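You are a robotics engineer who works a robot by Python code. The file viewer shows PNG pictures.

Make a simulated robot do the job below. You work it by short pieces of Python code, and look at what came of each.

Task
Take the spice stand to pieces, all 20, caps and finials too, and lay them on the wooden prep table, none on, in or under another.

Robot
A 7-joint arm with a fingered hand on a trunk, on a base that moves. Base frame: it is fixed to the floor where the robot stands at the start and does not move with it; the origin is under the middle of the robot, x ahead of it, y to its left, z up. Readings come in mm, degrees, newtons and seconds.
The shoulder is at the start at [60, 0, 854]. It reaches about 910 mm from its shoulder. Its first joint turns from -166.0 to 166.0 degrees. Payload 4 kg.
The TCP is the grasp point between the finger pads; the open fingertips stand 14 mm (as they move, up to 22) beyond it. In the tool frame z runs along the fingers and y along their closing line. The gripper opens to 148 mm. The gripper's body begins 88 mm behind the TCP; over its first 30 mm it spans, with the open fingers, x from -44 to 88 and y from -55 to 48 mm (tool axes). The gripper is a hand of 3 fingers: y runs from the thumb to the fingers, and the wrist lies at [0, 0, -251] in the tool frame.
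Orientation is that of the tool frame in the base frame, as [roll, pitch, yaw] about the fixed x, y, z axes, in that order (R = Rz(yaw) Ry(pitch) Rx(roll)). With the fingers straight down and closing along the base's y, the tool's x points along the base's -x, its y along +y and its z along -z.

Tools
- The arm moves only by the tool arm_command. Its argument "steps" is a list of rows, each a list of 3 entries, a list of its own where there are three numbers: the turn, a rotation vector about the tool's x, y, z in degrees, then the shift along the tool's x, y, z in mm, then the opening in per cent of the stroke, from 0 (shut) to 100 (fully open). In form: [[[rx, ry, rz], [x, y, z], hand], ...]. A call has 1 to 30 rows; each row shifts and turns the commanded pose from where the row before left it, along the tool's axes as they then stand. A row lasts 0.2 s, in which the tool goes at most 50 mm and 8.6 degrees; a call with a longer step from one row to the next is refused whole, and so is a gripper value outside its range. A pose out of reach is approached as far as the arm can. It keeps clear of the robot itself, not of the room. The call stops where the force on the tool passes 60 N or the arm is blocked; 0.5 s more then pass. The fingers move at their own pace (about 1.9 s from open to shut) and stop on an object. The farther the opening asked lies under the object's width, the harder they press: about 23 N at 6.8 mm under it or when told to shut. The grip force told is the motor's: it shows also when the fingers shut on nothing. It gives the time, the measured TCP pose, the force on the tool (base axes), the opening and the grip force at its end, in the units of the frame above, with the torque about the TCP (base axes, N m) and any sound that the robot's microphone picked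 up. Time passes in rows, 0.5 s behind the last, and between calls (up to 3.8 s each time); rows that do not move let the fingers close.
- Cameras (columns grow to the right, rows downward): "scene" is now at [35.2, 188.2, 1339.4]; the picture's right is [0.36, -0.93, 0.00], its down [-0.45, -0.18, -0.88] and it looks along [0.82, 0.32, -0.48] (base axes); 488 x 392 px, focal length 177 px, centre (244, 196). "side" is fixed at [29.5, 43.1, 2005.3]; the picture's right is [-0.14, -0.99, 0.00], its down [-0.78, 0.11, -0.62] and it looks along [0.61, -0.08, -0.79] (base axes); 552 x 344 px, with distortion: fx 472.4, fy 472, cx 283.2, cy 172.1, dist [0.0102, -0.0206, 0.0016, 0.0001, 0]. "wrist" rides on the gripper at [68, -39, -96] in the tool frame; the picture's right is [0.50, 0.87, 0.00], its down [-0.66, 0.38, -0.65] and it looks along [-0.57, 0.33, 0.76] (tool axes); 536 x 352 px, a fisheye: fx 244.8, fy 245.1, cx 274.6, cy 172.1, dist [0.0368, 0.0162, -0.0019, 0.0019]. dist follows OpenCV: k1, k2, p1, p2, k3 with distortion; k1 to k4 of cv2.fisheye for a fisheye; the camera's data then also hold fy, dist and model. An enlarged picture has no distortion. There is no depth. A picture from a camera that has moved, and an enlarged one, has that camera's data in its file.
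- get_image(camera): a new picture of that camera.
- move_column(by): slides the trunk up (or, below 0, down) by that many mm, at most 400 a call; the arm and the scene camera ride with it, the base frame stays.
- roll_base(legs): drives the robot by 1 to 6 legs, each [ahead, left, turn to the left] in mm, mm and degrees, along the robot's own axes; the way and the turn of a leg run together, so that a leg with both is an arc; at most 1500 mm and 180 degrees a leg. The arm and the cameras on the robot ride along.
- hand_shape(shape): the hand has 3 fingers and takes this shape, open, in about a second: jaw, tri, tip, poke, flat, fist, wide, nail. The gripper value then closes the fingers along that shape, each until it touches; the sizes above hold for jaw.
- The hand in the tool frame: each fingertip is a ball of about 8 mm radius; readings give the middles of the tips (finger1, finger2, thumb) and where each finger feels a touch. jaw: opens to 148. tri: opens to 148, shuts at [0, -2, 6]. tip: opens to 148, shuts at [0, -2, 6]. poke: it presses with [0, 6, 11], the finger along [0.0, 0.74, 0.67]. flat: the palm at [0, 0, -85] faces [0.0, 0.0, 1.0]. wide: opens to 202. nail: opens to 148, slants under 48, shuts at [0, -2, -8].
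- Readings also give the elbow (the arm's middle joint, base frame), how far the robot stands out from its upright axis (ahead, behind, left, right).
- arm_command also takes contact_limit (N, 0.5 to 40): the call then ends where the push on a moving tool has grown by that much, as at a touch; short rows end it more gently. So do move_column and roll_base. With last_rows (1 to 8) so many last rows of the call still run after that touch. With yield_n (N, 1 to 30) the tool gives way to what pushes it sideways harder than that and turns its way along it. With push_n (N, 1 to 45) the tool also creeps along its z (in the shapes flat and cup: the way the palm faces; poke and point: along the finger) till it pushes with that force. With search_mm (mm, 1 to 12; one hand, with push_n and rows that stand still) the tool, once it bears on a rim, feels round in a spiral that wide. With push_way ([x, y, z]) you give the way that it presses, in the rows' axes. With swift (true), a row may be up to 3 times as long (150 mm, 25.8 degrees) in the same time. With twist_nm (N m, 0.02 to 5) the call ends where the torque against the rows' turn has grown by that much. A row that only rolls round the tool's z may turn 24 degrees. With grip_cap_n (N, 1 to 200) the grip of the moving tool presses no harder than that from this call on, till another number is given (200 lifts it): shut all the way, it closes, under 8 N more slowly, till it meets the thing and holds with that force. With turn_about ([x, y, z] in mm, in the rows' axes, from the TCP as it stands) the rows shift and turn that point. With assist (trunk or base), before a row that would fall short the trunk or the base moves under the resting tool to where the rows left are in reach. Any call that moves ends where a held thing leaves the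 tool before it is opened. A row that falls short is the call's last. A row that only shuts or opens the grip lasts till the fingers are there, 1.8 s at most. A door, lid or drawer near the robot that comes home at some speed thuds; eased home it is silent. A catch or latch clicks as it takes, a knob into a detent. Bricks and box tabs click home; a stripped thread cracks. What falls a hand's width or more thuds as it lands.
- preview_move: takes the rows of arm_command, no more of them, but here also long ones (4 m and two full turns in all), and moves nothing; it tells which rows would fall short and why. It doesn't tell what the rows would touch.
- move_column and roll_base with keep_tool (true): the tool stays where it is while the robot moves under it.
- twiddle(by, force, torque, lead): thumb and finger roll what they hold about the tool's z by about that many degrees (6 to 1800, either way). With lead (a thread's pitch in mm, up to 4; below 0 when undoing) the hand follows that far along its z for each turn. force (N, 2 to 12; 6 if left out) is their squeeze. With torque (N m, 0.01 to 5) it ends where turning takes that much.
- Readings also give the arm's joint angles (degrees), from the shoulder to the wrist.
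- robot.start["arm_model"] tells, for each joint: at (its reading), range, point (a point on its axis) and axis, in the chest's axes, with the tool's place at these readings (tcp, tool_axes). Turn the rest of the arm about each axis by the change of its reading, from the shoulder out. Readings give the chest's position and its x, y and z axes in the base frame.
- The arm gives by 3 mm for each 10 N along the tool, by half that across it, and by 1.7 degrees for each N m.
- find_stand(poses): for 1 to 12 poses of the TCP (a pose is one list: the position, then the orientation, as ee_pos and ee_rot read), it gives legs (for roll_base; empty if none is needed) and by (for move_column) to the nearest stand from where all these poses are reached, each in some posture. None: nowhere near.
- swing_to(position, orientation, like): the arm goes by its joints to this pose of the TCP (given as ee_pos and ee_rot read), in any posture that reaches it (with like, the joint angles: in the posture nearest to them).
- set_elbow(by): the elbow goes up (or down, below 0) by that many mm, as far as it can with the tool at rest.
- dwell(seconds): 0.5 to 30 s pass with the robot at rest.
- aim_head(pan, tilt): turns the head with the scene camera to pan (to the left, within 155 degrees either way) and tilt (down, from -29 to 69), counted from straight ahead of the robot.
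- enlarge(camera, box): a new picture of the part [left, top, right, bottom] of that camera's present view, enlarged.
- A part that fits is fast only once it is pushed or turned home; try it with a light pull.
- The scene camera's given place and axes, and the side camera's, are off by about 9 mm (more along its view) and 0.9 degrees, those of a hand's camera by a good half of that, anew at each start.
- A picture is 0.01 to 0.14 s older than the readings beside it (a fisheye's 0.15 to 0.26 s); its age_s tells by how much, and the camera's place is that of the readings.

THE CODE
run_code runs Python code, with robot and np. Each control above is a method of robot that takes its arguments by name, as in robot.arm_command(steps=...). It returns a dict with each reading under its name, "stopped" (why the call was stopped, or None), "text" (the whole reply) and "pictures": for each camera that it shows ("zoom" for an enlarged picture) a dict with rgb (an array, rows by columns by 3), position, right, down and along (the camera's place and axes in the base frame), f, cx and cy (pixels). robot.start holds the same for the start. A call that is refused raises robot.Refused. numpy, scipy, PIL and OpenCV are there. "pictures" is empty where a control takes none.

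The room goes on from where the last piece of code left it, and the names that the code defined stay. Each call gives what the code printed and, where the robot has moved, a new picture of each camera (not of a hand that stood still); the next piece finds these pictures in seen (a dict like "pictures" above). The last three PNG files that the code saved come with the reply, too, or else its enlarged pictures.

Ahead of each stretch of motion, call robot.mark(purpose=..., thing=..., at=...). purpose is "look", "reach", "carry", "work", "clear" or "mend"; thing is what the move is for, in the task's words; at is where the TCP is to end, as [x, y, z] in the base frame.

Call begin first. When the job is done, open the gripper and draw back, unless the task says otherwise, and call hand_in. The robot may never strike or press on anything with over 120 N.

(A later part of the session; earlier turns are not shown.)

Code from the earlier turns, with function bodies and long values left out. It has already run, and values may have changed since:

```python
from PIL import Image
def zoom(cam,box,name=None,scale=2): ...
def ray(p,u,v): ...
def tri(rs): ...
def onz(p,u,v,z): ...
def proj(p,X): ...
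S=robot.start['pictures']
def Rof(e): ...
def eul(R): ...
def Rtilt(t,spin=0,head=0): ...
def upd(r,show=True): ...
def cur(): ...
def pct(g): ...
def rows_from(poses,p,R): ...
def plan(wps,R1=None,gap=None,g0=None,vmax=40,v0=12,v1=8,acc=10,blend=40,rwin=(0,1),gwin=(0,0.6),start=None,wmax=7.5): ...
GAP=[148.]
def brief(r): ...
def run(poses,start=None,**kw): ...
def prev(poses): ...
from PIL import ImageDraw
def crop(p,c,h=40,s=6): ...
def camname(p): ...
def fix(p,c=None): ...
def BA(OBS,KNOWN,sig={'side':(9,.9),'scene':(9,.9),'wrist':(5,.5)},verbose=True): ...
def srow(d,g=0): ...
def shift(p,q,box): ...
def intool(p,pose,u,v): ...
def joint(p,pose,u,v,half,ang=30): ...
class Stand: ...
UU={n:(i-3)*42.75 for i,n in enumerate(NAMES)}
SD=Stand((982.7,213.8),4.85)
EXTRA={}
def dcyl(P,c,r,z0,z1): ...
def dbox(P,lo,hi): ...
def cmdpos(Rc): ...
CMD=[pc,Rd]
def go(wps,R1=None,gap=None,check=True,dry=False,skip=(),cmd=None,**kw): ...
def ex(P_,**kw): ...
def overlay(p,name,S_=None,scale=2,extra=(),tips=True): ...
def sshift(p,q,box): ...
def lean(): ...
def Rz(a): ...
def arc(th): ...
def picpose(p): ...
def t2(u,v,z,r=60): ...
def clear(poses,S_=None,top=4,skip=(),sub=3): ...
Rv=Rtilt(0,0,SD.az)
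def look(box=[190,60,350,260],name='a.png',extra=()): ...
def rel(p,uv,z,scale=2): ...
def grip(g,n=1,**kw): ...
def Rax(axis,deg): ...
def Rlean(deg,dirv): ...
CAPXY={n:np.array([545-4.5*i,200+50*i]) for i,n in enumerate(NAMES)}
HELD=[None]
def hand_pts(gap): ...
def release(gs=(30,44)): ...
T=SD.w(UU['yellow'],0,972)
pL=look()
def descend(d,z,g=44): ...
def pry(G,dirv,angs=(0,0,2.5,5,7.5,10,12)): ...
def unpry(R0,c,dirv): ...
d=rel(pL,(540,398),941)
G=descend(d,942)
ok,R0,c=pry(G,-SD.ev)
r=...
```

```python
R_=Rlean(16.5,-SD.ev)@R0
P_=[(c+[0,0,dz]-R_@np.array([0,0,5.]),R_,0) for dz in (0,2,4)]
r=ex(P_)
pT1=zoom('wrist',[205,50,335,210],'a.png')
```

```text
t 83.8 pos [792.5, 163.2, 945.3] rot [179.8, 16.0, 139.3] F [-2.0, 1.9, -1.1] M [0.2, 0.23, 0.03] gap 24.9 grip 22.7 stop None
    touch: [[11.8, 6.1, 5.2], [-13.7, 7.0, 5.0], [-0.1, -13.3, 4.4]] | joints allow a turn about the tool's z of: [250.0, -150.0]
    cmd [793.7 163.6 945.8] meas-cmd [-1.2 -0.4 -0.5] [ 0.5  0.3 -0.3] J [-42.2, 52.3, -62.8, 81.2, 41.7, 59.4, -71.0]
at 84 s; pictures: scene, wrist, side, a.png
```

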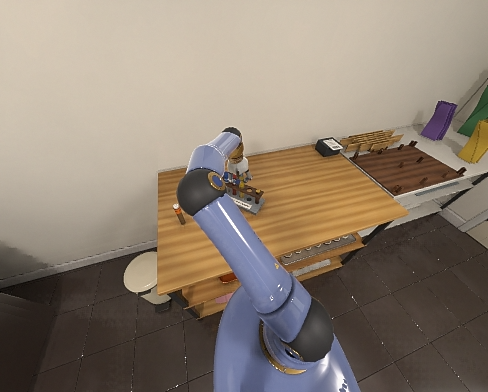

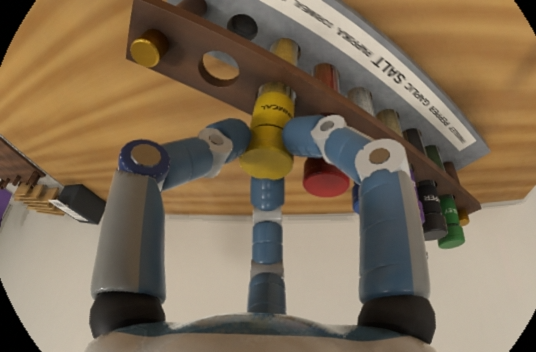

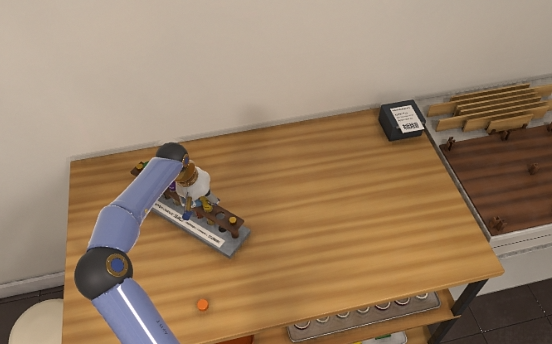

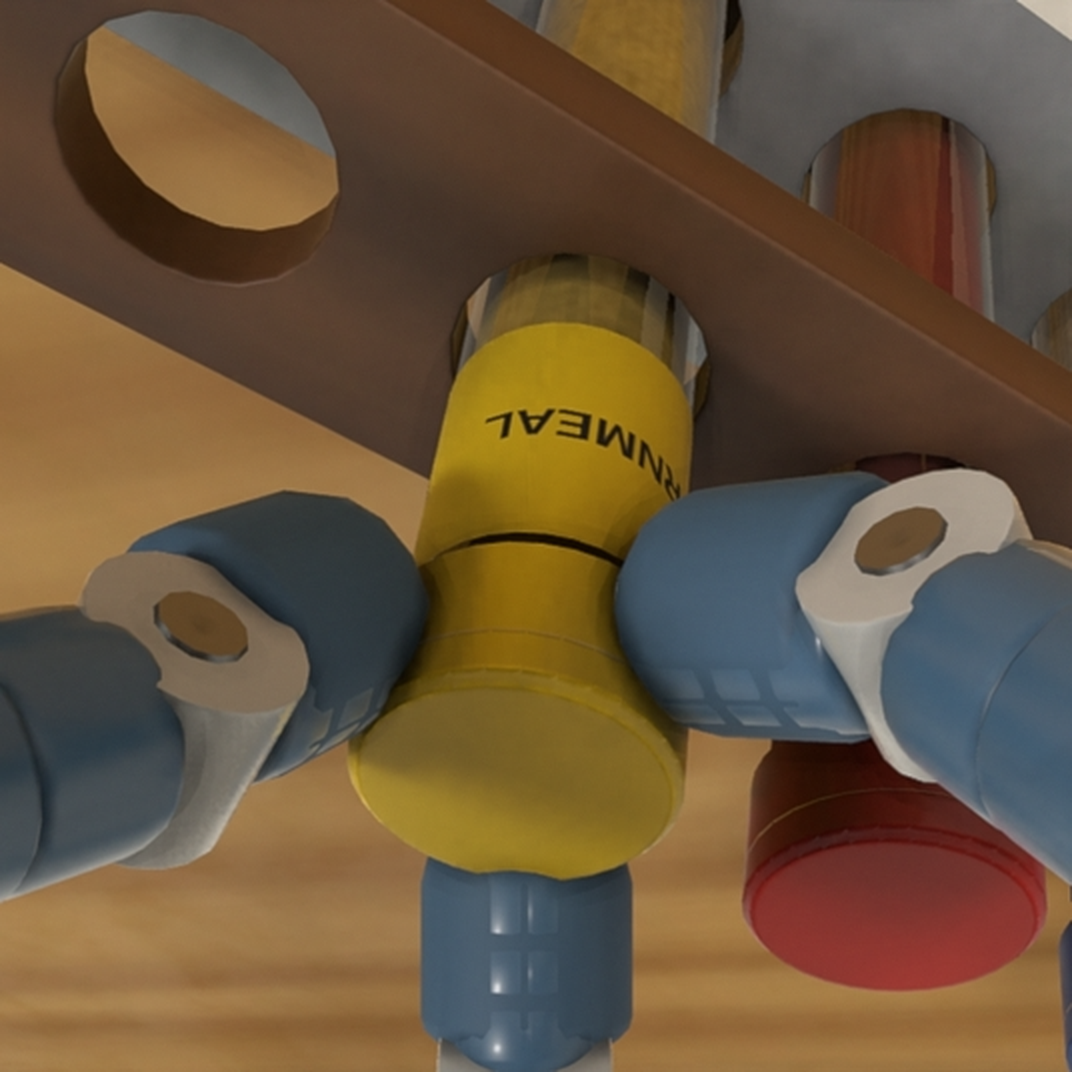

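```python
P_=[]
for a,dz in ((18,3),(19.5,2),(21,1),(22,0.5)):
    R_=Rlean(a,-SD.ev)@R0; P_.append((c+[0,0,dz]-R_@np.array([0,0,5.]),R_,0))
r=ex(P_); print(r['fingertips'])
pT1=zoom('wrist',[205,50,335,210],'a.png')
```

```text
t 85.1 pos [791.1, 164.5, 943.5] rot [179.7, 21.3, 139.1] F [-3.5, 3.1, -0.7] M [0.29, 0.29, 0.01] gap 24.6 grip 23.0 stop None
    touch: [[13.6, 8.6, 5.3], [-14.3, 8.2, 5.3], [-0.7, -13.2, 3.7]] | joints allow a turn about the tool's z of: [250.0, -160.0]
    cmd [793.3 163.9 942.1] meas-cmd [-2.2  0.6  1.4] [ 0.7  0.3 -0.4] J [-47.1, 52.1, -64.7, 86.7, 41.3, 52.1, -70.1]
[[15.8, 9.6, 3.9], [-16.5, 11.1, 6.0], [0.1, -17.2, 5.3]]
at 85 s; pictures: scene, wrist, side, a.png
```

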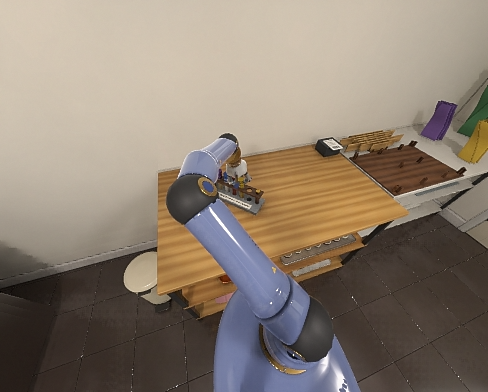

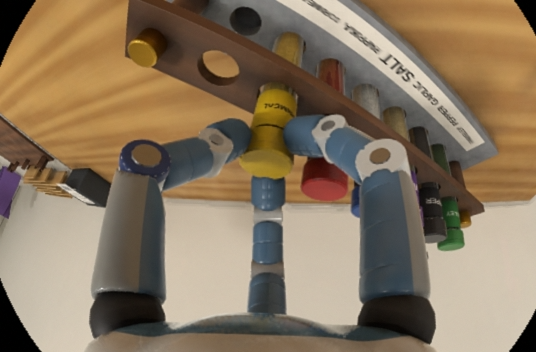

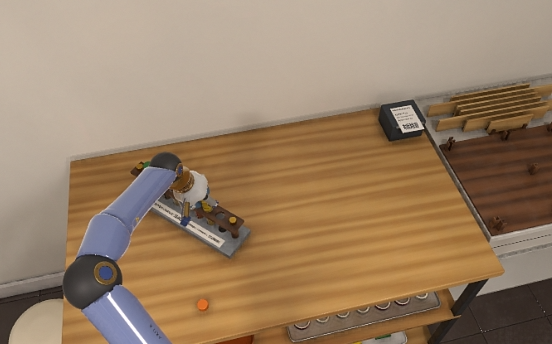

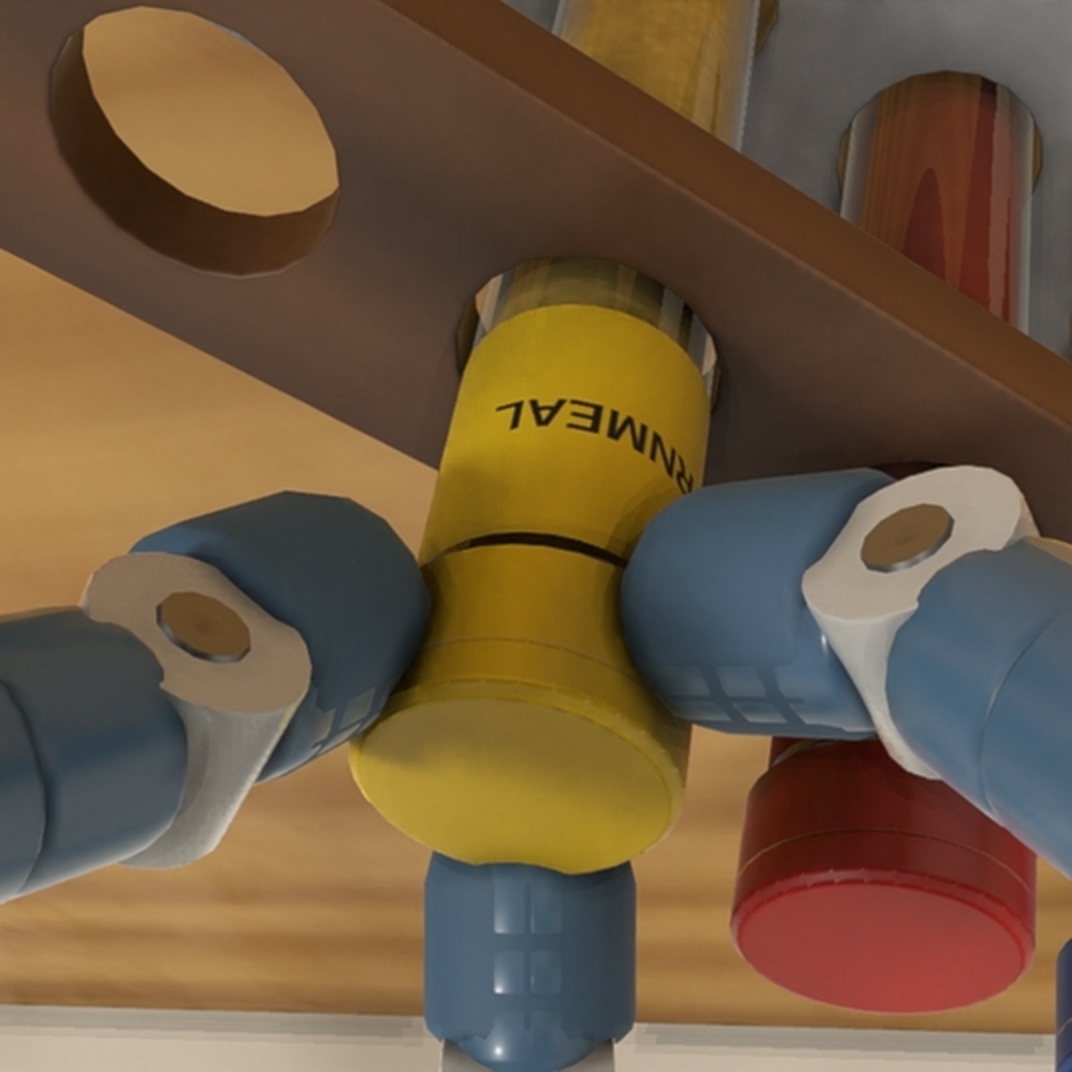

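```python
robot.mark(purpose='mend',thing='cornmeal cap',at=[G[0],G[1],929])
P_=[]
for a,dz in ((19,-1),(14,-2),(8,-4),(3,-8),(0,-11),(0,-13)):
    R_=Rlean(a,-SD.ev)@R0; P_.append((c+[0,0,dz]-R_@np.array([0,0,5.]),R_,38))
r=grip(38)
r=ex(P_)
G2=CMD[0].copy()
robot.mark(purpose='work',thing='cornmeal cap',at=list(G2))
r=grip(0,n=3,grip_cap_n=30)
pT0=zoom('wrist',[205,50,335,210],'a.png')
camdir=R0@np.array([np.cos(np.radians(-30)),np.sin(np.radians(-30)),0])
ok='pop' in r['text']
if not ok: ok,R0,c=pry(G2,camdir,angs=(2,4,6,8,10,12))
pT1=zoom('wrist',[205,50,335,210],'b.png')
```

```text
t 86.2 pos [792.9, 163.1, 942.5] rot [179.8, 22.0, 139.1] F [-0.4, -0.5, -0.2] M [-0.03, -0.01, 0.02] gap 39.2 grip 0.1 stop None
    mean force: [-0.74, 0.5, -0.25] | joints allow a turn about the tool's z of: [250.0, -160.0]
    tips [[23.8, 14.3, 5.7], [-23.3, 13.8, 5.8], [0.5, -27.1, 5.2]]
t 87.9 pos [793.4, 161.2, 928.1] rot [179.8, -0.2, 139.1] F [-0.7, 0.0, 0.4] M [0.02, -0.02, -0.01] gap 39.2 grip 0.2 stop None
    joints allow a turn about the tool's z of: [250.0, -110.0]
    cmd [794.8 162.7 929. ] meas-cmd [-1.4 -1.5 -0.9] [ 0.3  0.  -0.5] J [-26.9, 56.8, -53.8, 64.7, 43.9, 77.8, -70.8]
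t 89.3 pos [793.5, 161.2, 927.8] rot [179.8, -0.2, 139.1] F [0.2, 1.2, 0.1] M [0.04, 0.02, 0.02] gap 22.0 grip 16.1 stop None
    mean force: [0.1, -0.08, 0.25] | touch: [[11.1, 6.5, 5.0], [-10.8, 6.9, 4.7], [0.3, -13.4, 4.6]] | joints allow a turn about the tool's z of: [250.0, -110.0]
    tips [[15.0, 9.0, 5.0], [-15.3, 8.5, 5.5], [-0.3, -17.7, 4.9]]
t 91.0 pos [790.9, 162.2, 927.7] rot [174.0, 10.0, 138.7] F [-2.1, 0.0, -0.6] M [-0.01, 0.26, -0.02] gap 22.3 grip 16.3 stop None
    touch: [[10.1, 7.1, 4.7], [-11.2, 6.7, 4.9], [-0.3, -13.3, 5.0]] | joints allow a turn about the tool's z of: [260.0, -160.0]
    cmd [793.7 162.9 928.9] meas-cmd [-2.8 -0.7 -1.2] [ 0.2  0.3 -0.4] J [-36.3, 50.5, -57.5, 82.1, 47.2, 60.0, -76.7]
at 91 s; pictures: scene, wrist, side, a.png, b.png
```

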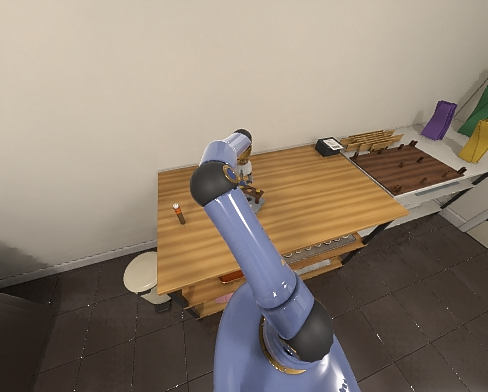

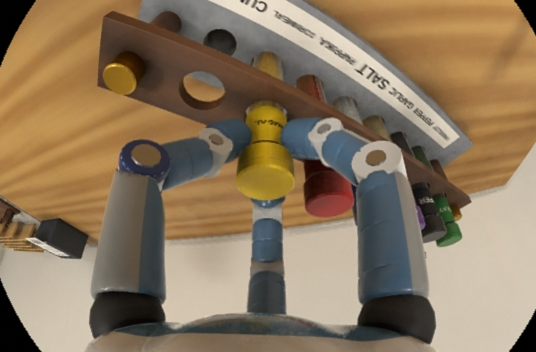

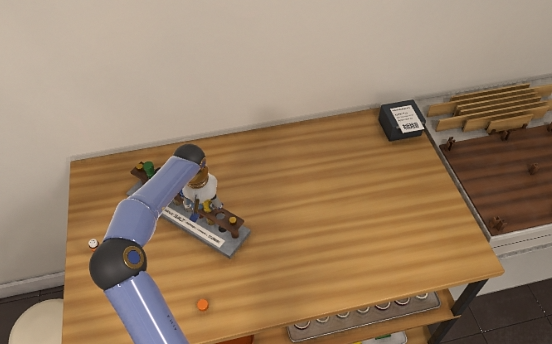

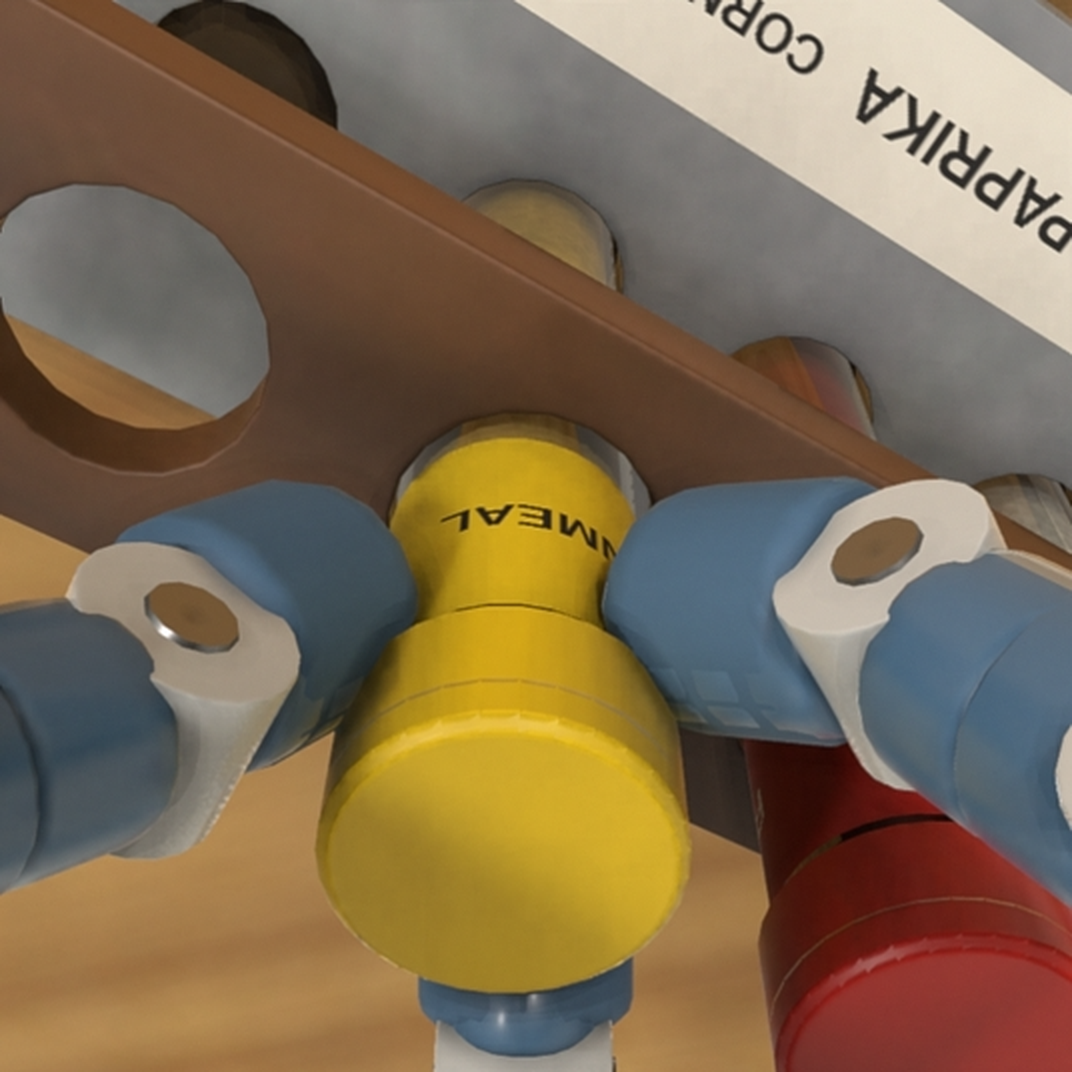

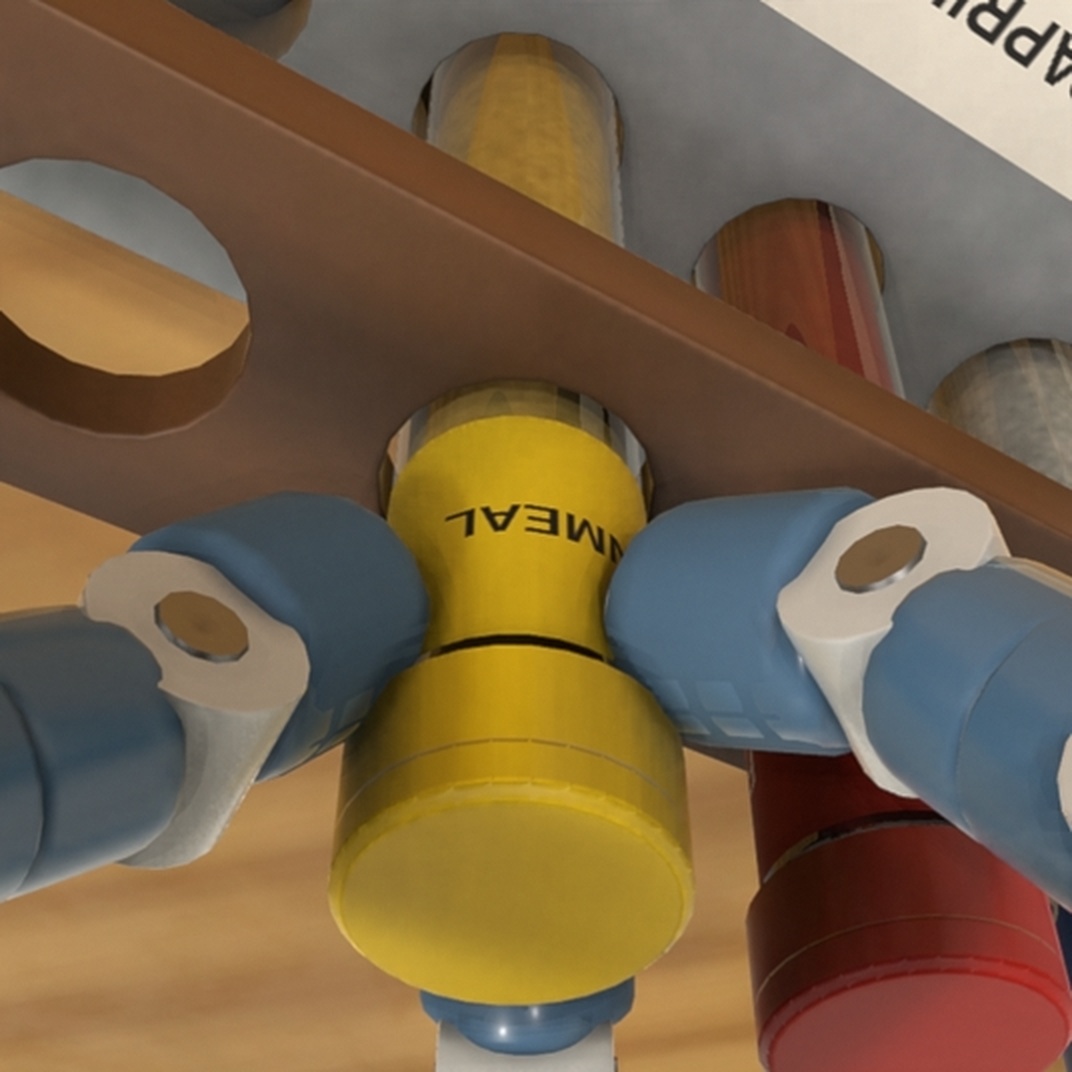

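```python
r=grip(0,n=3,grip_cap_n=200)
if 'pop' not in r['text']:
    P_=[]
    for a in (14,16,18,20):
        R_=Rlean(a,camdir)@R0; P_.append((c+[0,0,-(a-12)*0.2]-R_@np.array([0,0,5.]),R_,0))
    r=ex(P_); print(r['fingertips'])
pT1=zoom('wrist',[205,50,335,210],'b.png')
```

```text
t 91.7 pos [790.5, 162.4, 928.0] rot [174.0, 10.1, 138.7] F [-1.2, -0.3, -0.1] M [0.02, 0.21, -0.04] gap 22.0 grip 16.2 stop None
    mean force: [-1.71, 0.12, -0.04] | touch: [[9.5, 6.2, 4.7], [-11.0, 7.7, 5.3], [-0.6, -12.8, 5.2]] | joints allow a turn about the tool's z of: [260.0, -160.0]
    tips [[14.0, 9.2, 5.3], [-15.3, 8.5, 5.5], [-0.3, -17.7, 4.9]]
t 93.0 pos [790.1, 162.6, 927.1] rot [170.0, 16.8, 137.7] F [-3.0, -0.2, 1.9] M [0.02, 0.34, 0.0] gap 22.3 grip 22.8 stop None
    touch: [[10.1, 7.5, 4.6], [-12.0, 7.8, 5.2], [0.3, -11.6, 5.1]] | joints allow a turn about the tool's z of: [260.0, -170.0] | heard: pop
    cmd [793.1 163.  927.1] meas-cmd [-3.  -0.4  0. ] [ 0.1  0.5 -0.4] J [-41.2, 46.6, -57.9, 91.9, 49.8, 47.3, -80.4]
[[14.0, 9.2, 5.3], [-15.3, 8.5, 5.5], [-0.4, -17.5, 3.9]]
at 93 s; pictures: scene, wrist, side, b.png
```

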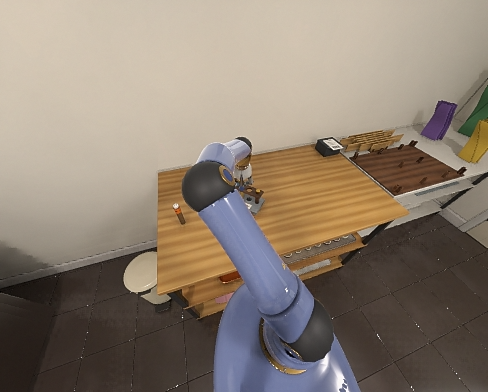

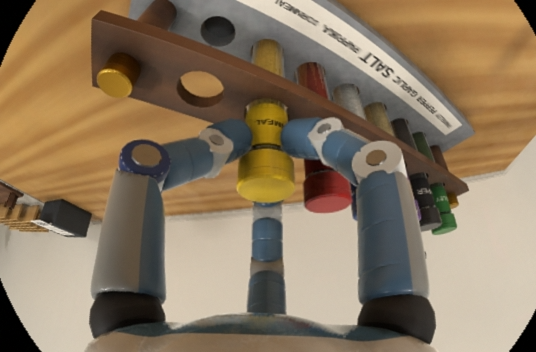

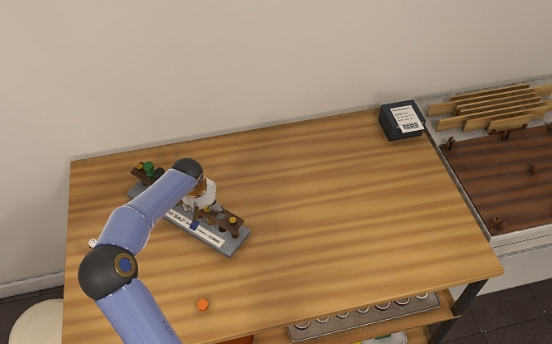

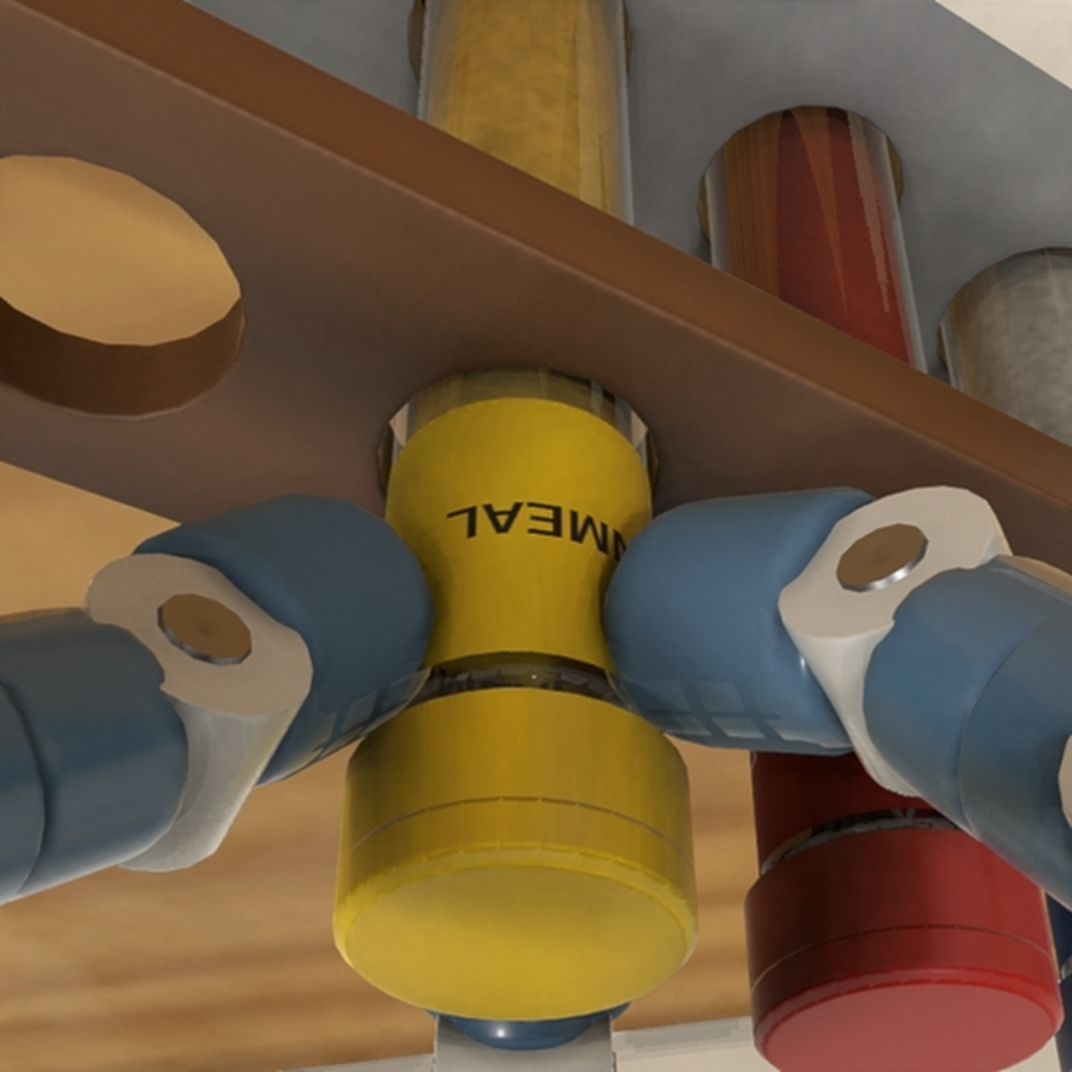

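```python
def regrip_cap(R0,c,dirv,a0,zc=941.5,g=37):
    grip(g)
    P_=[]; z0=CMD[0][2]
    for f in (0.15,0.45,0.8,1.0):
        R_=Rlean(a0*(1-f),dirv)@R0; q=c-R_@np.array([0,0,5.]); q[2]=z0+(zc-z0)*f; P_.append((q,R_,g))
    ex(P_); grip(0,grip_cap_n=12)
regrip_cap(R0,c,camdir,20)
robot.mark(purpose='carry',thing='cornmeal cap',at=list(CAPXY['yellow'])+[816])
r=go([CMD[0]+[0,0,26]],None,0,vmax=10,v0=4,v1=8,acc=4,check=False)
pT1=zoom('wrist',[205,50,335,210],'b.png')
```

```text
t 94.2 pos [792.3, 162.8, 926.9] rot [169.7, 17.2, 137.7] F [0.5, -1.2, 0.2] M [-0.01, 0.0, 0.01] gap 37.4 grip 0.0 stop None
    mean force: [-0.88, 0.0, 0.98] | joints allow a turn about the tool's z of: [260.0, -170.0]
    tips [[23.1, 13.0, 6.3], [-23.0, 13.7, 6.0], [0.3, -26.0, 6.1]]
t 95.5 pos [793.3, 163.6, 941.2] rot [179.9, 0.1, 139.0] F [0.2, 0.1, -0.3] M [0.02, 0.0, 0.0] gap 36.9 grip 0.1 stop None
    joints allow a turn about the tool's z of: [250.0, -110.0]
    cmd [794.8 162.7 941.5] meas-cmd [-1.5  0.9 -0.3] [ 0.  -0.1 -0.6] J [-26.9, 55.8, -54.1, 63.6, 43.1, 79.2, -70.0]
t 96.6 pos [793.6, 163.6, 941.1] rot [179.8, 0.1, 139.0] F [0.6, -0.2, -1.1] M [0.01, -0.01, -0.01] gap 25.1 grip 8.5 stop None
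    mean force: [0.18, -0.11, 0.24] | touch: [[12.1, 6.7, 4.7], [-13.7, 7.0, 5.8], [-0.1, -13.2, 5.3]] | joints allow a turn about the tool's z of: [250.0, -110.0]
    tips [[17.0, 9.9, 4.5], [-15.9, 10.9, 6.4], [-0.2, -18.8, 4.6]]
t 97.9 pos [794.5, 162.4, 967.8] rot [179.7, 0.1, 139.0] F [-0.1, 1.2, -0.2] M [0.0, 0.01, -0.04] gap 25.6 grip 8.3 stop None
    touch: [[11.7, 7.0, 4.7], [-12.7, 6.9, 6.2], [-0.8, -13.3, 4.8]] | joints allow a turn about the tool's z of: [250.0, -110.0]
    cmd [794.8 162.7 967.5] meas-cmd [-0.3 -0.3  0.3] [ 0.2 -0.3 -0.6] J [-27.1, 54.9, -56.3, 61.5, 43.5, 82.6, -69.7]
at 98 s; pictures: scene, wrist, side, b.png
```

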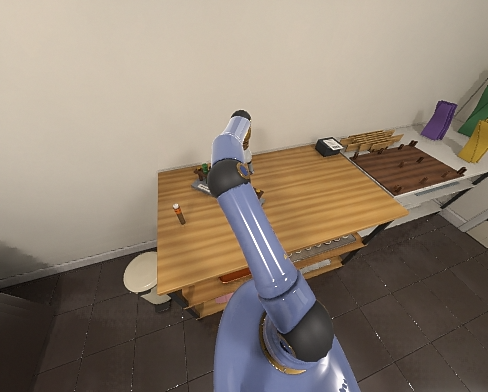

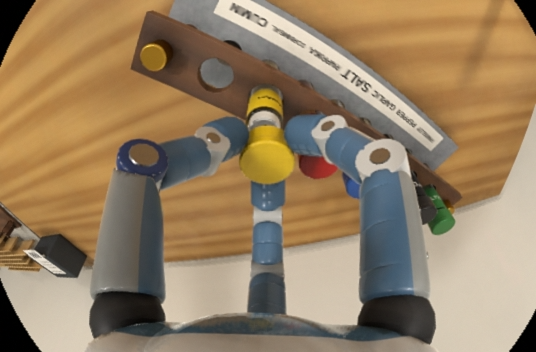

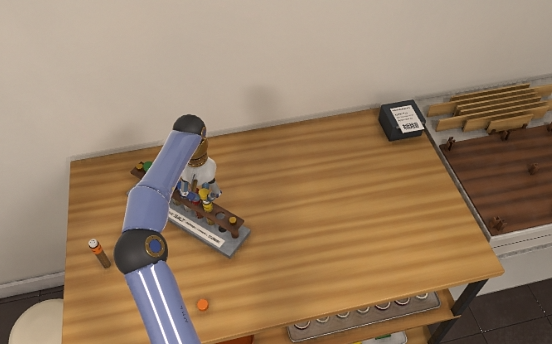

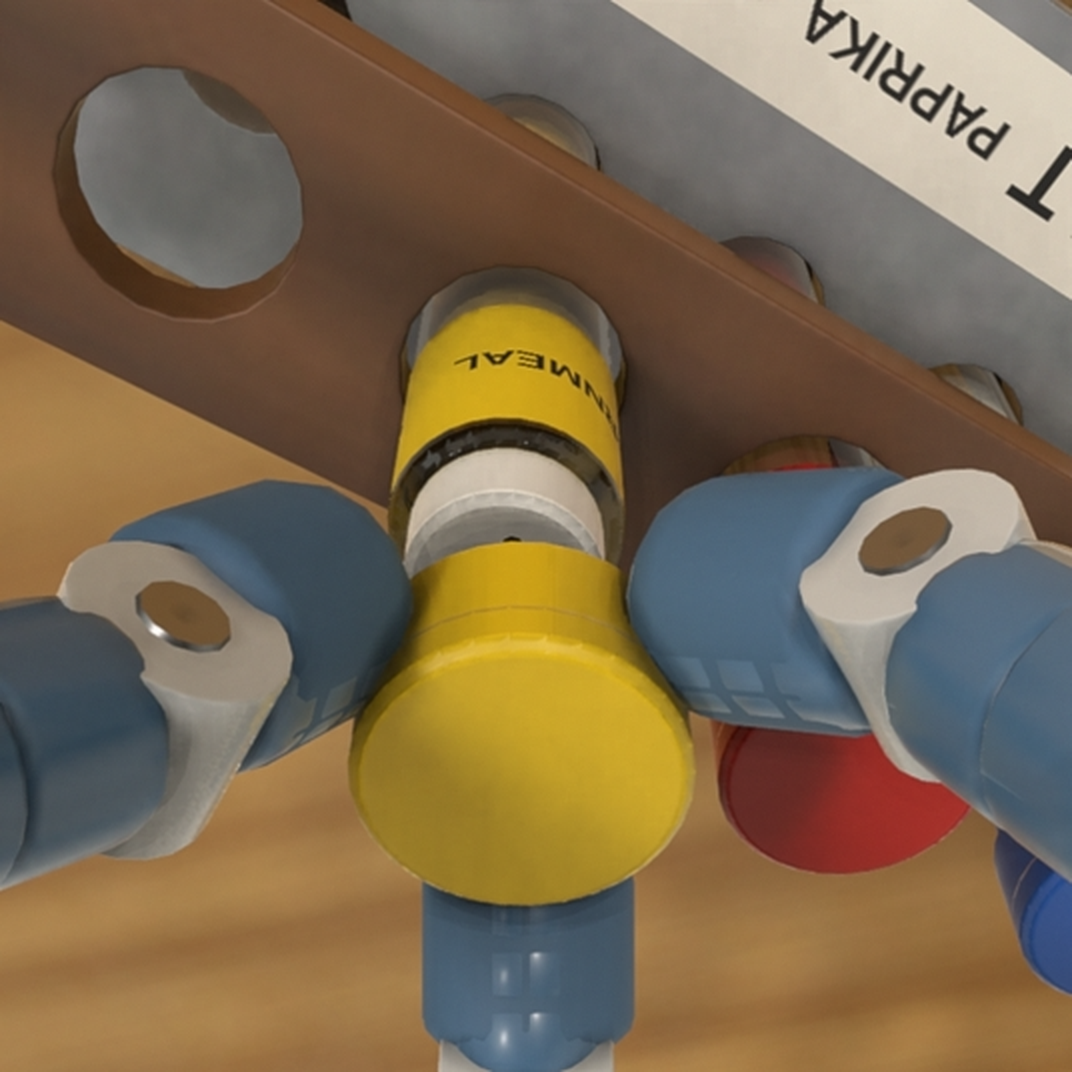

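```python
def place_small(name,label,xy,zt,via=None,rr=14,h=14,gnext=44,R1=None):
    robot.mark(purpose='carry',thing=label,at=[float(xy[0]),float(xy[1]),zt])
    p=CMD[0]; dv=np.r_[xy[0]-p[0],xy[1]-p[1],0]; dv/=np.linalg.norm(dv)
    wp=(via if via is not None else [p+35*dv+[0,0,14]])+[[xy[0],xy[1],885],[xy[0],xy[1],zt+9]]
    P_=plan(wp,R1,0,start=CMD,blend=45,vmax=42,v0=10,v1=7,rwin=(0.1,0.8))
    P_+=[(np.array([xy[0],xy[1],zt+dz]),P_[-1][1],0) for dz in (4,1,0)]
    m=clear(P_[1:],skip=('table',))
    assert m>4
    r=ex(P_); assert not r['stopped']
    robot.mark(purpose='clear',thing=label,at=[float(xy[0]),float(xy[1]),zt+40])
    r=grip(gnext); EXTRA[name]=(np.array(r['ee_pos'][:2]),rr,h); return r
def reach(T,label,g=44,zclear=985,via=None,R1=None,up=70,skip=(),vlast=14):
    robot.mark(purpose='reach',thing=label,at=[float(a) for a in T])
    p=CMD[0]
    wp=[p+[0,0,up]]+(via or [])+[[T[0],T[1],zclear+12],[T[0],T[1],T[2]+28]]
    P_=plan(wp,R1,g,start=CMD,blend=32,vmax=42,v0=9,v1=vlast,rwin=(0.15,0.75))
    P_+=[(np.array([T[0],T[1],T[2]+dz]),P_[-1][1],g) for dz in (15,6,0)]
    m=clear(P_[1:],skip=skip); assert m>3
    t=robot.preview_move(steps=rows_from(P_,*CMD)[:30])['text'].split('\n')[0]; assert 'every row' in t,t
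    r=ex(P_); assert not r['stopped']; return r
SD.off.add('cap_yellow')
place_small('cap_yellow','cornmeal cap',CAPXY['yellow'],816)
reach(SD.w(UU['yellow']+1,-1,922),'cornmeal tube')
pL=look([205,50,335,230])
```

```text
clear: [('x_cap_orange', (17.9, 'th', 12.0)), ('tube_yellow', (35.4, 'f2', 0.0)), ('cap_red', (42.8, 'f2', 0.0)), ('tube_red', (52.5, 'f2', 0.0))]
t 101.2 pos [540.5, 250.8, 815.4] rot [-180.0, 0.1, 139.2] F [0.3, 0.2, -0.5] M [0.01, -0.02, -0.01] gap 25.3 grip 7.9 stop None
    touch: [[12.1, 7.0, 4.3], [-12.0, 6.7, 4.9], [-0.5, -14.0, 4.8]] | joints allow a turn about the tool's z of: [270.0, -200.0]
    cmd [540.5 250.  816. ] meas-cmd [ 0.   0.8 -0.6] [-0.1 -0.1 -0.4] J [-63.3, 38.2, -53.9, 130.0, 53.5, 38.3, -79.9]
t 102.5 pos [540.6, 250.9, 815.5] rot [-180.0, 0.1, 139.2] F [-0.3, -0.3, -0.4] M [0.0, 0.02, 0.04] gap 44.1 grip 0.1 stop None
    mean force: [-0.12, -0.13, -0.23] | joints allow a turn about the tool's z of: [270.0, -200.0]
    tips [[24.3, 14.2, 5.9], [-26.5, 15.1, 5.9], [-0.2, -30.5, 5.3]]
clear: [('tube_yellow', (8.5, 'th', 11.3)), ('cap_red', (14.6, 'f2', 10.3)), ('tube_red', (16.1, 'f2', 11.3)), ('rail', (17.0, 'th', 13.0))]
t 106.0 pos [793.7, 161.8, 921.1] rot [-180.0, 0.1, 139.2] F [0.4, 0.3, 0.1] M [0.02, 0.01, -0.01] gap 44.5 grip 0.2 stop None
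    joints allow a turn about the tool's z of: [250.0, -110.0]
    cmd [794.2 161.6 922. ] meas-cmd [-0.5  0.2 -0.9] [-0.1 -0.1 -0.4] J [-27.2, 57.1, -53.7, 65.4, 44.0, 76.9, -70.8]
pic pose [794.6 161.9 920.5] local [-83.9  -0.8 920.5]
at 106 s; pictures: scene, wrist, side, a.png
```

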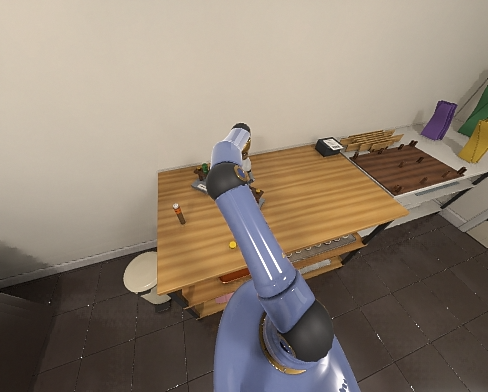

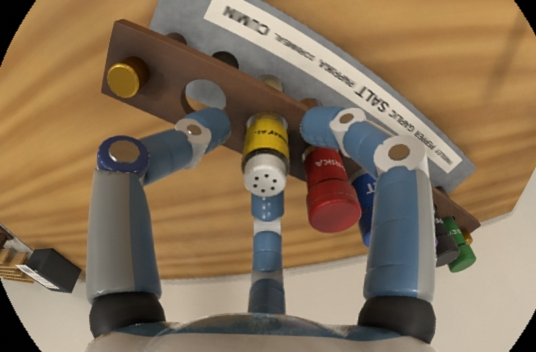

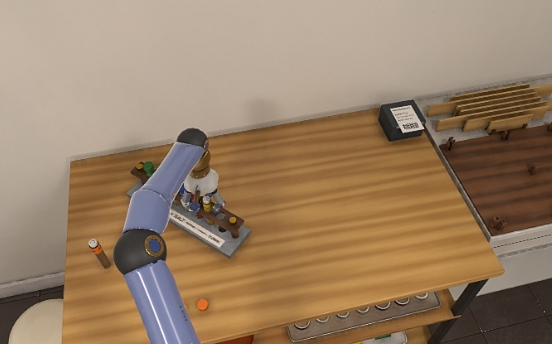

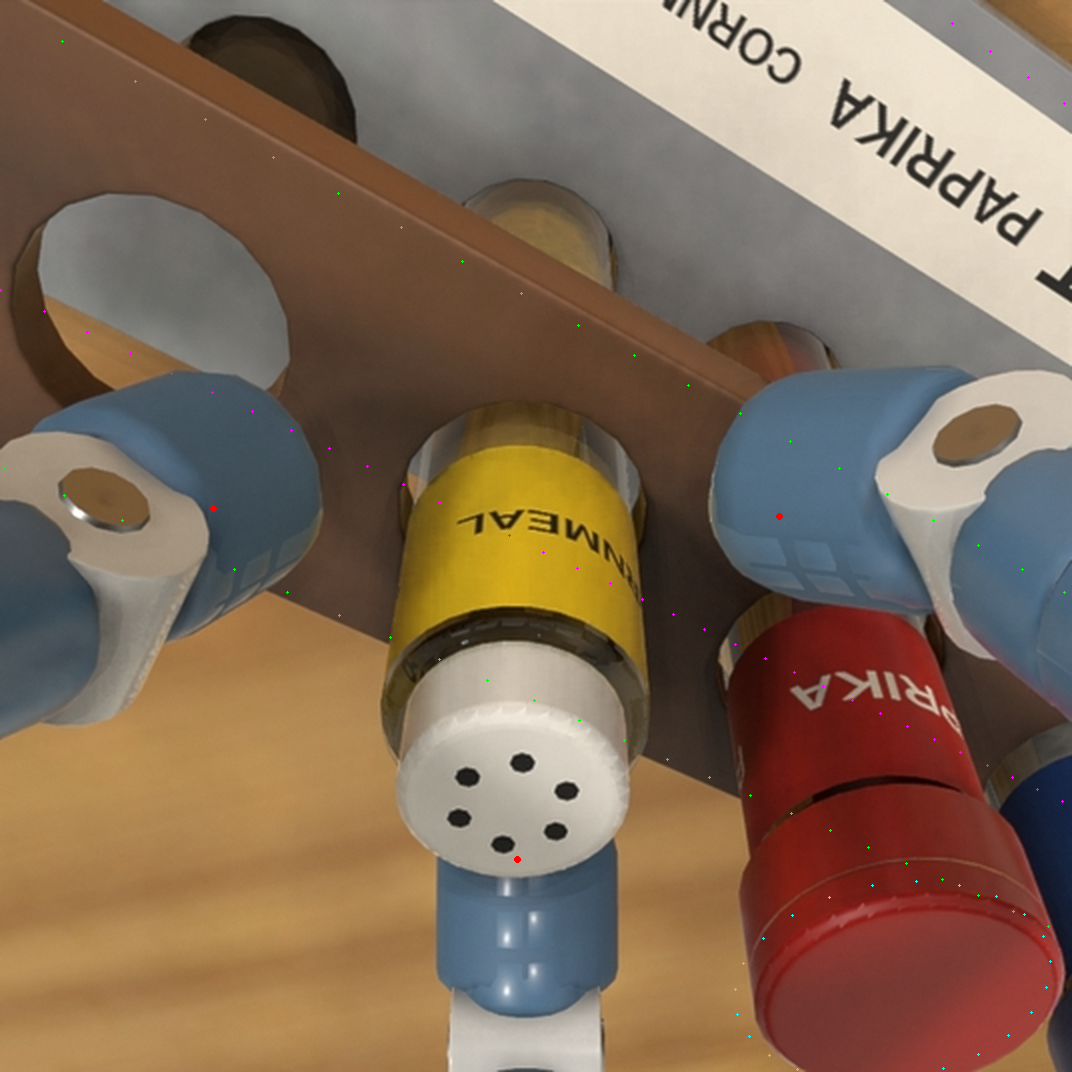

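```python
TUBEXY={'orange':(705,460),'yellow':(714,384),'red':(720,308),'blue':(620,470),'purple':(627,394),'black':(634,318),'green':(641,242)}
LAB=dict(orange='cumin',yellow='cornmeal',red='paprika',blue='salt',purple='garlic',black='pepper',green='parsley')
def move_tube(n,via=None,zc=1045):
    xy=TUBEXY[n]
    r=grip(0,grip_cap_n=12); assert 19<r['finger_gap']<26
    robot.mark(purpose='carry',thing=LAB[n]+' tube',at=[xy[0],xy[1],916])
    SD.off.add('tube_'+n); HELD[0]=(-13,116,12,22)
    p=CMD[0].copy()
    P1=plan([p+[0,0,96]],None,0,start=CMD,vmax=24,v0=6,v1=22,acc=5)
    wp=[np.array([p[0],p[1],zc])]+(via if via is not None else [p-75*SD.ev+[0,0,zc-p[2]]])+[[xy[0],xy[1],1005],[xy[0],xy[1],926]]
    P2=plan(wp,None,0,start=(P1[-1][0],CMD[1]),blend=[27,45,45,45,45],vmax=40,v0=22,v1=6)
    m=clear(P2,skip=('table',)); assert m>5
    P_=P1+P2
    t=robot.preview_move(steps=rows_from(P_,*CMD)[:30])['text'].split('\n')[0]; assert 'every row' in t,t
    r=ex(P_); assert not r['stopped']
    r=go([[xy[0],xy[1],908]],None,0,vmax=3,v0=3,v1=3,check=False,cmd=dict(contact_limit=2.5))
    p=zoom('wrist',[205,20,335,210]); P,R=picpose(p)
    ax_=[P+R@np.array([0,0,z]) for z in (-12,116)]
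    im=Image.fromarray(p['rgb']).resize((1072,1072),Image.LANCZOS); d=ImageDraw.Draw(im)
    for X,rr in ((ax_[0],9),(ax_[1],11.8)):
        for a in np.linspace(0,6.28,30):
            u,v=2*proj(fix(p),X+rr*np.array([np.cos(a),np.sin(a),0])); d.ellipse([u-1.5,v-1.5,u+1.5,v+1.5],fill='cyan')
    im.save('a.png'); return r
r=move_tube('yellow')
```

```text
t 107.5 pos [793.6, 161.6, 921.1] rot [-180.0, 0.1, 139.2] F [1.0, -0.7, -0.2] M [0.0, 0.03, -0.01] gap 21.8 grip 8.2 stop None
    mean force: [0.04, -0.23, 0.08] | touch: [[10.3, 6.9, 4.3], [-11.5, 8.1, 4.3], [0.6, -10.7, 5.9]] | joints allow a turn about the tool's z of: [250.0, -110.0]
    tips [[15.4, 8.0, 4.5], [-16.7, 10.0, 4.6], [-0.2, -16.2, 5.1]]
clear: [('cap_red', (16.9, 'held', 0.0)), ('tube_red', (19.5, 'held', 0.0)), ('x_tube_orange', (26.2, 'f1', 10.0)), ('rail', (33.1, 'held', 0.0))]
t 111.3 pos [714.3, 386.6, 924.2] rot [-180.0, 0.1, 139.2] F [-0.7, 0.3, 0.0] M [-0.02, 0.01, -0.04] gap 21.7 grip 12.2 stop None
    touch: [[10.6, 7.4, 5.1], [-10.8, 8.5, 4.8], [-0.7, -9.2, 5.3]] | joints allow a turn about the tool's z of: [230.0, -170.0]
    cmd [714. 384. 926.] meas-cmd [ 0.3  2.6 -1.8] [-0.1 -0.1 -0.4] J [-55.4, 53.6, -56.0, 74.3, 43.9, 74.2, -50.0]
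t 113.1 pos [714.2, 384.3, 914.2] rot [-180.0, 0.1, 139.2] F [0.6, 0.3, 0.4] M [0.0, -0.03, 0.02] gap 21.1 grip 11.7 stop stopped in row 7: the force on the tool changed by as much as was asked; the commanded pose now lies on the row's line, as far along as the tool got
    touch: [[11.1, 7.5, 4.9], [-10.9, 8.2, 4.8], [0.4, -9.8, 4.8]] | joints allow a turn about the tool's z of: [230.0, -180.0] | stopped in row 7: the force on the tool changed by as much as was asked; the commanded pose now lies on the row's line, as far along as the tool got
    cmd [714.3 384.5 914.2] meas-cmd [-0.1 -0.2  0. ] [-0.1 -0.1 -0.4] J [-55.4, 53.9, -55.3, 75.5, 44.0, 72.6, -50.4]
at 113 s; pictures: scene, wrist, side, a.png
```

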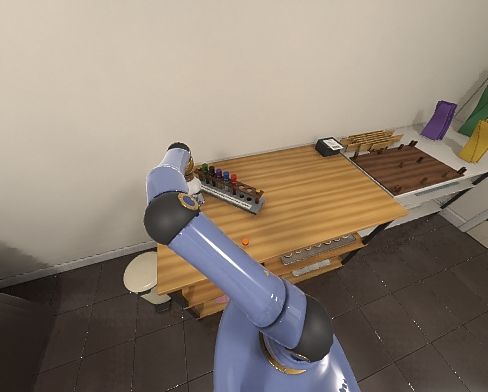

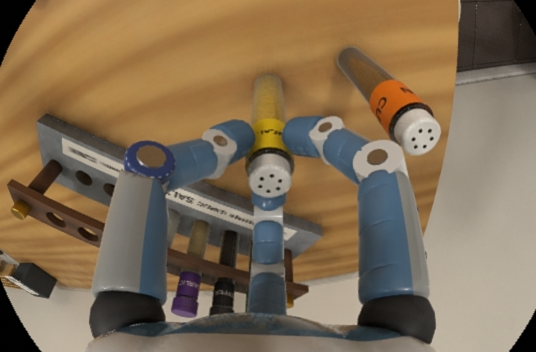

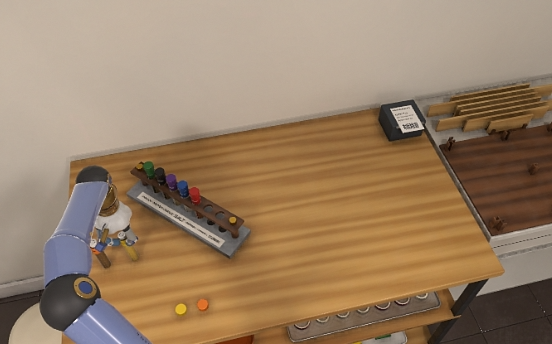

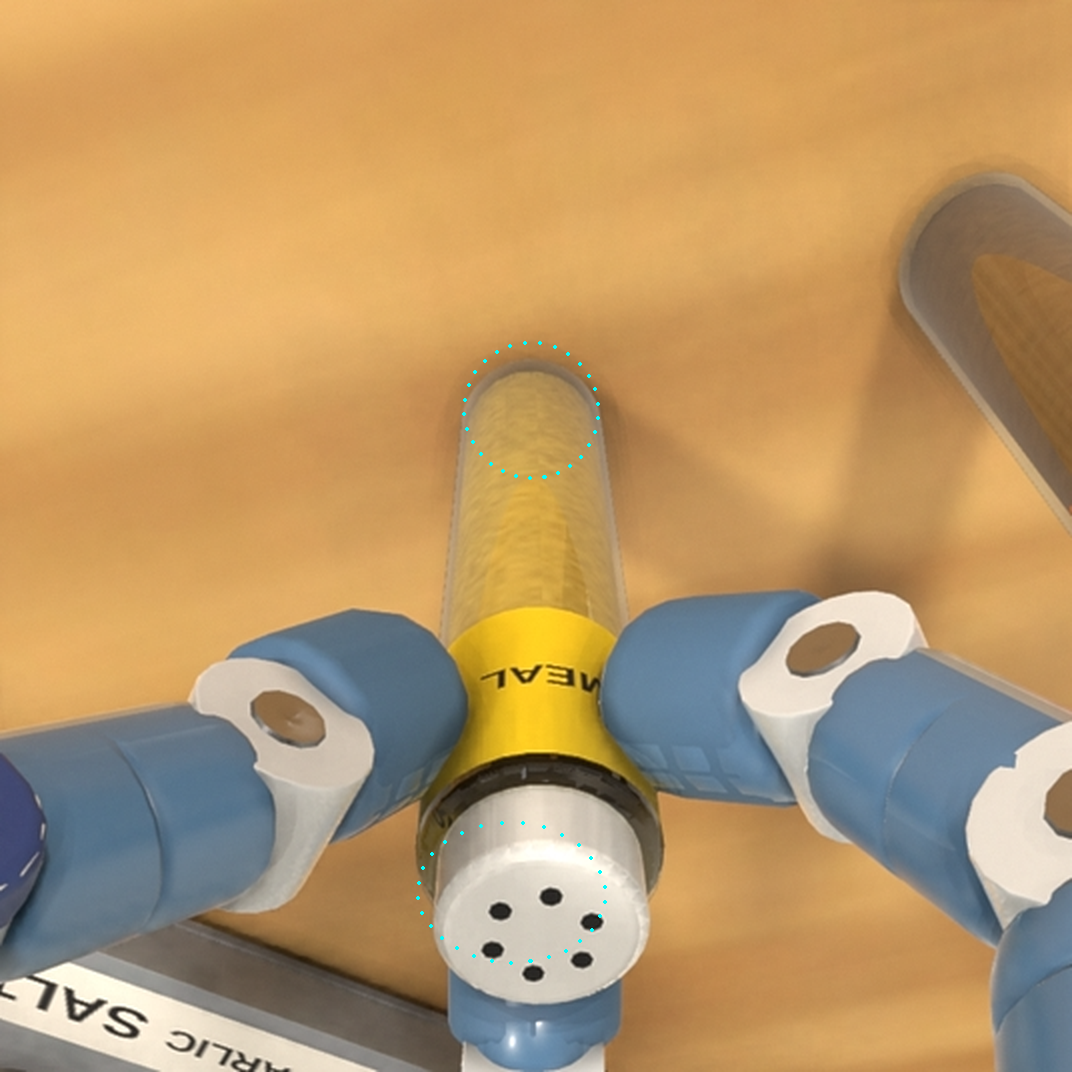

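```python
robot.mark(purpose='clear',thing='cornmeal tube',at=[714,384,985])
r=release(); EXTRA['tube_yellow']=((716,385),12,130)
T=SD.w(UU['R']+1.5,0,935)
robot.mark(purpose='reach',thing='right post',at=list(SD.w(UU['R']+1.5,0,839)))
P_=plan([CMD[0]+[0,0,62],T+[-10,30,35],T+[0,0,12],T],None,74,start=CMD,blend=32,vmax=42,v0=9,v1=7,gwin=(0.2,1))
clear(P_[1:]); r=ex(P_)
clear([(SD.w(UU['R'],0,z),Rv,74) for z in (930,900,870,839)]); clear([(SD.w(UU['R'],0,839),Rv,21)],skip=('post_R',))
pL=look([170,30,370,260])
```

```text
t 114.9 pos [714.4, 384.4, 914.2] rot [-180.0, 0.1, 139.2] F [-0.4, 0.9, -0.6] M [0.02, 0.02, -0.01] gap 44.2 grip 0.0 stop None
    mean force: [0.12, 0.02, 0.31] | joints allow a turn about the tool's z of: [230.0, -180.0]
clear: [('x_tube_yellow', (12.5, 'f2', 0.0)), ('x_tube_orange', (29.2, 'f1', 0.0)), ('fin_R', (32.6, 'th', 10.0)), ('rail', (33.2, 'f1', 10.0))]
t 117.8 pos [737.5, 92.4, 933.2] rot [-180.0, 0.0, 139.2] F [-1.0, -0.6, -0.3] M [0.01, 0.01, -0.05] gap 73.7 grip 0.0 stop None
    joints allow a turn about the tool's z of: [270.0, -150.0]
    cmd [738.3  94.4 935. ] meas-cmd [-0.8 -2.  -1.8] [-0.   0.  -0.4] J [-27.4, 48.5, -56.0, 82.0, 41.0, 71.2, -82.1]
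clear: [('base', (3.0, 'f1', 3.0)), ('rail', (7.4, 'f2', 3.0)), ('fin_R', (18.0, 'palm', 3.0)), ('table', (24.5, 'f1', 3.0))]
clear: [('rail', (1.8, 'f1', 0.0)), ('base', (3.0, 'f1', 0.0)), ('fin_R', (18.0, 'th', 0.0)), ('table', (24.5, 'f1', 0.0))]
pic pose [738.4  92.8 933.6] local [-173.1    1.1  933.6]
at 118 s; pictures: scene, wrist, side, a.png
```

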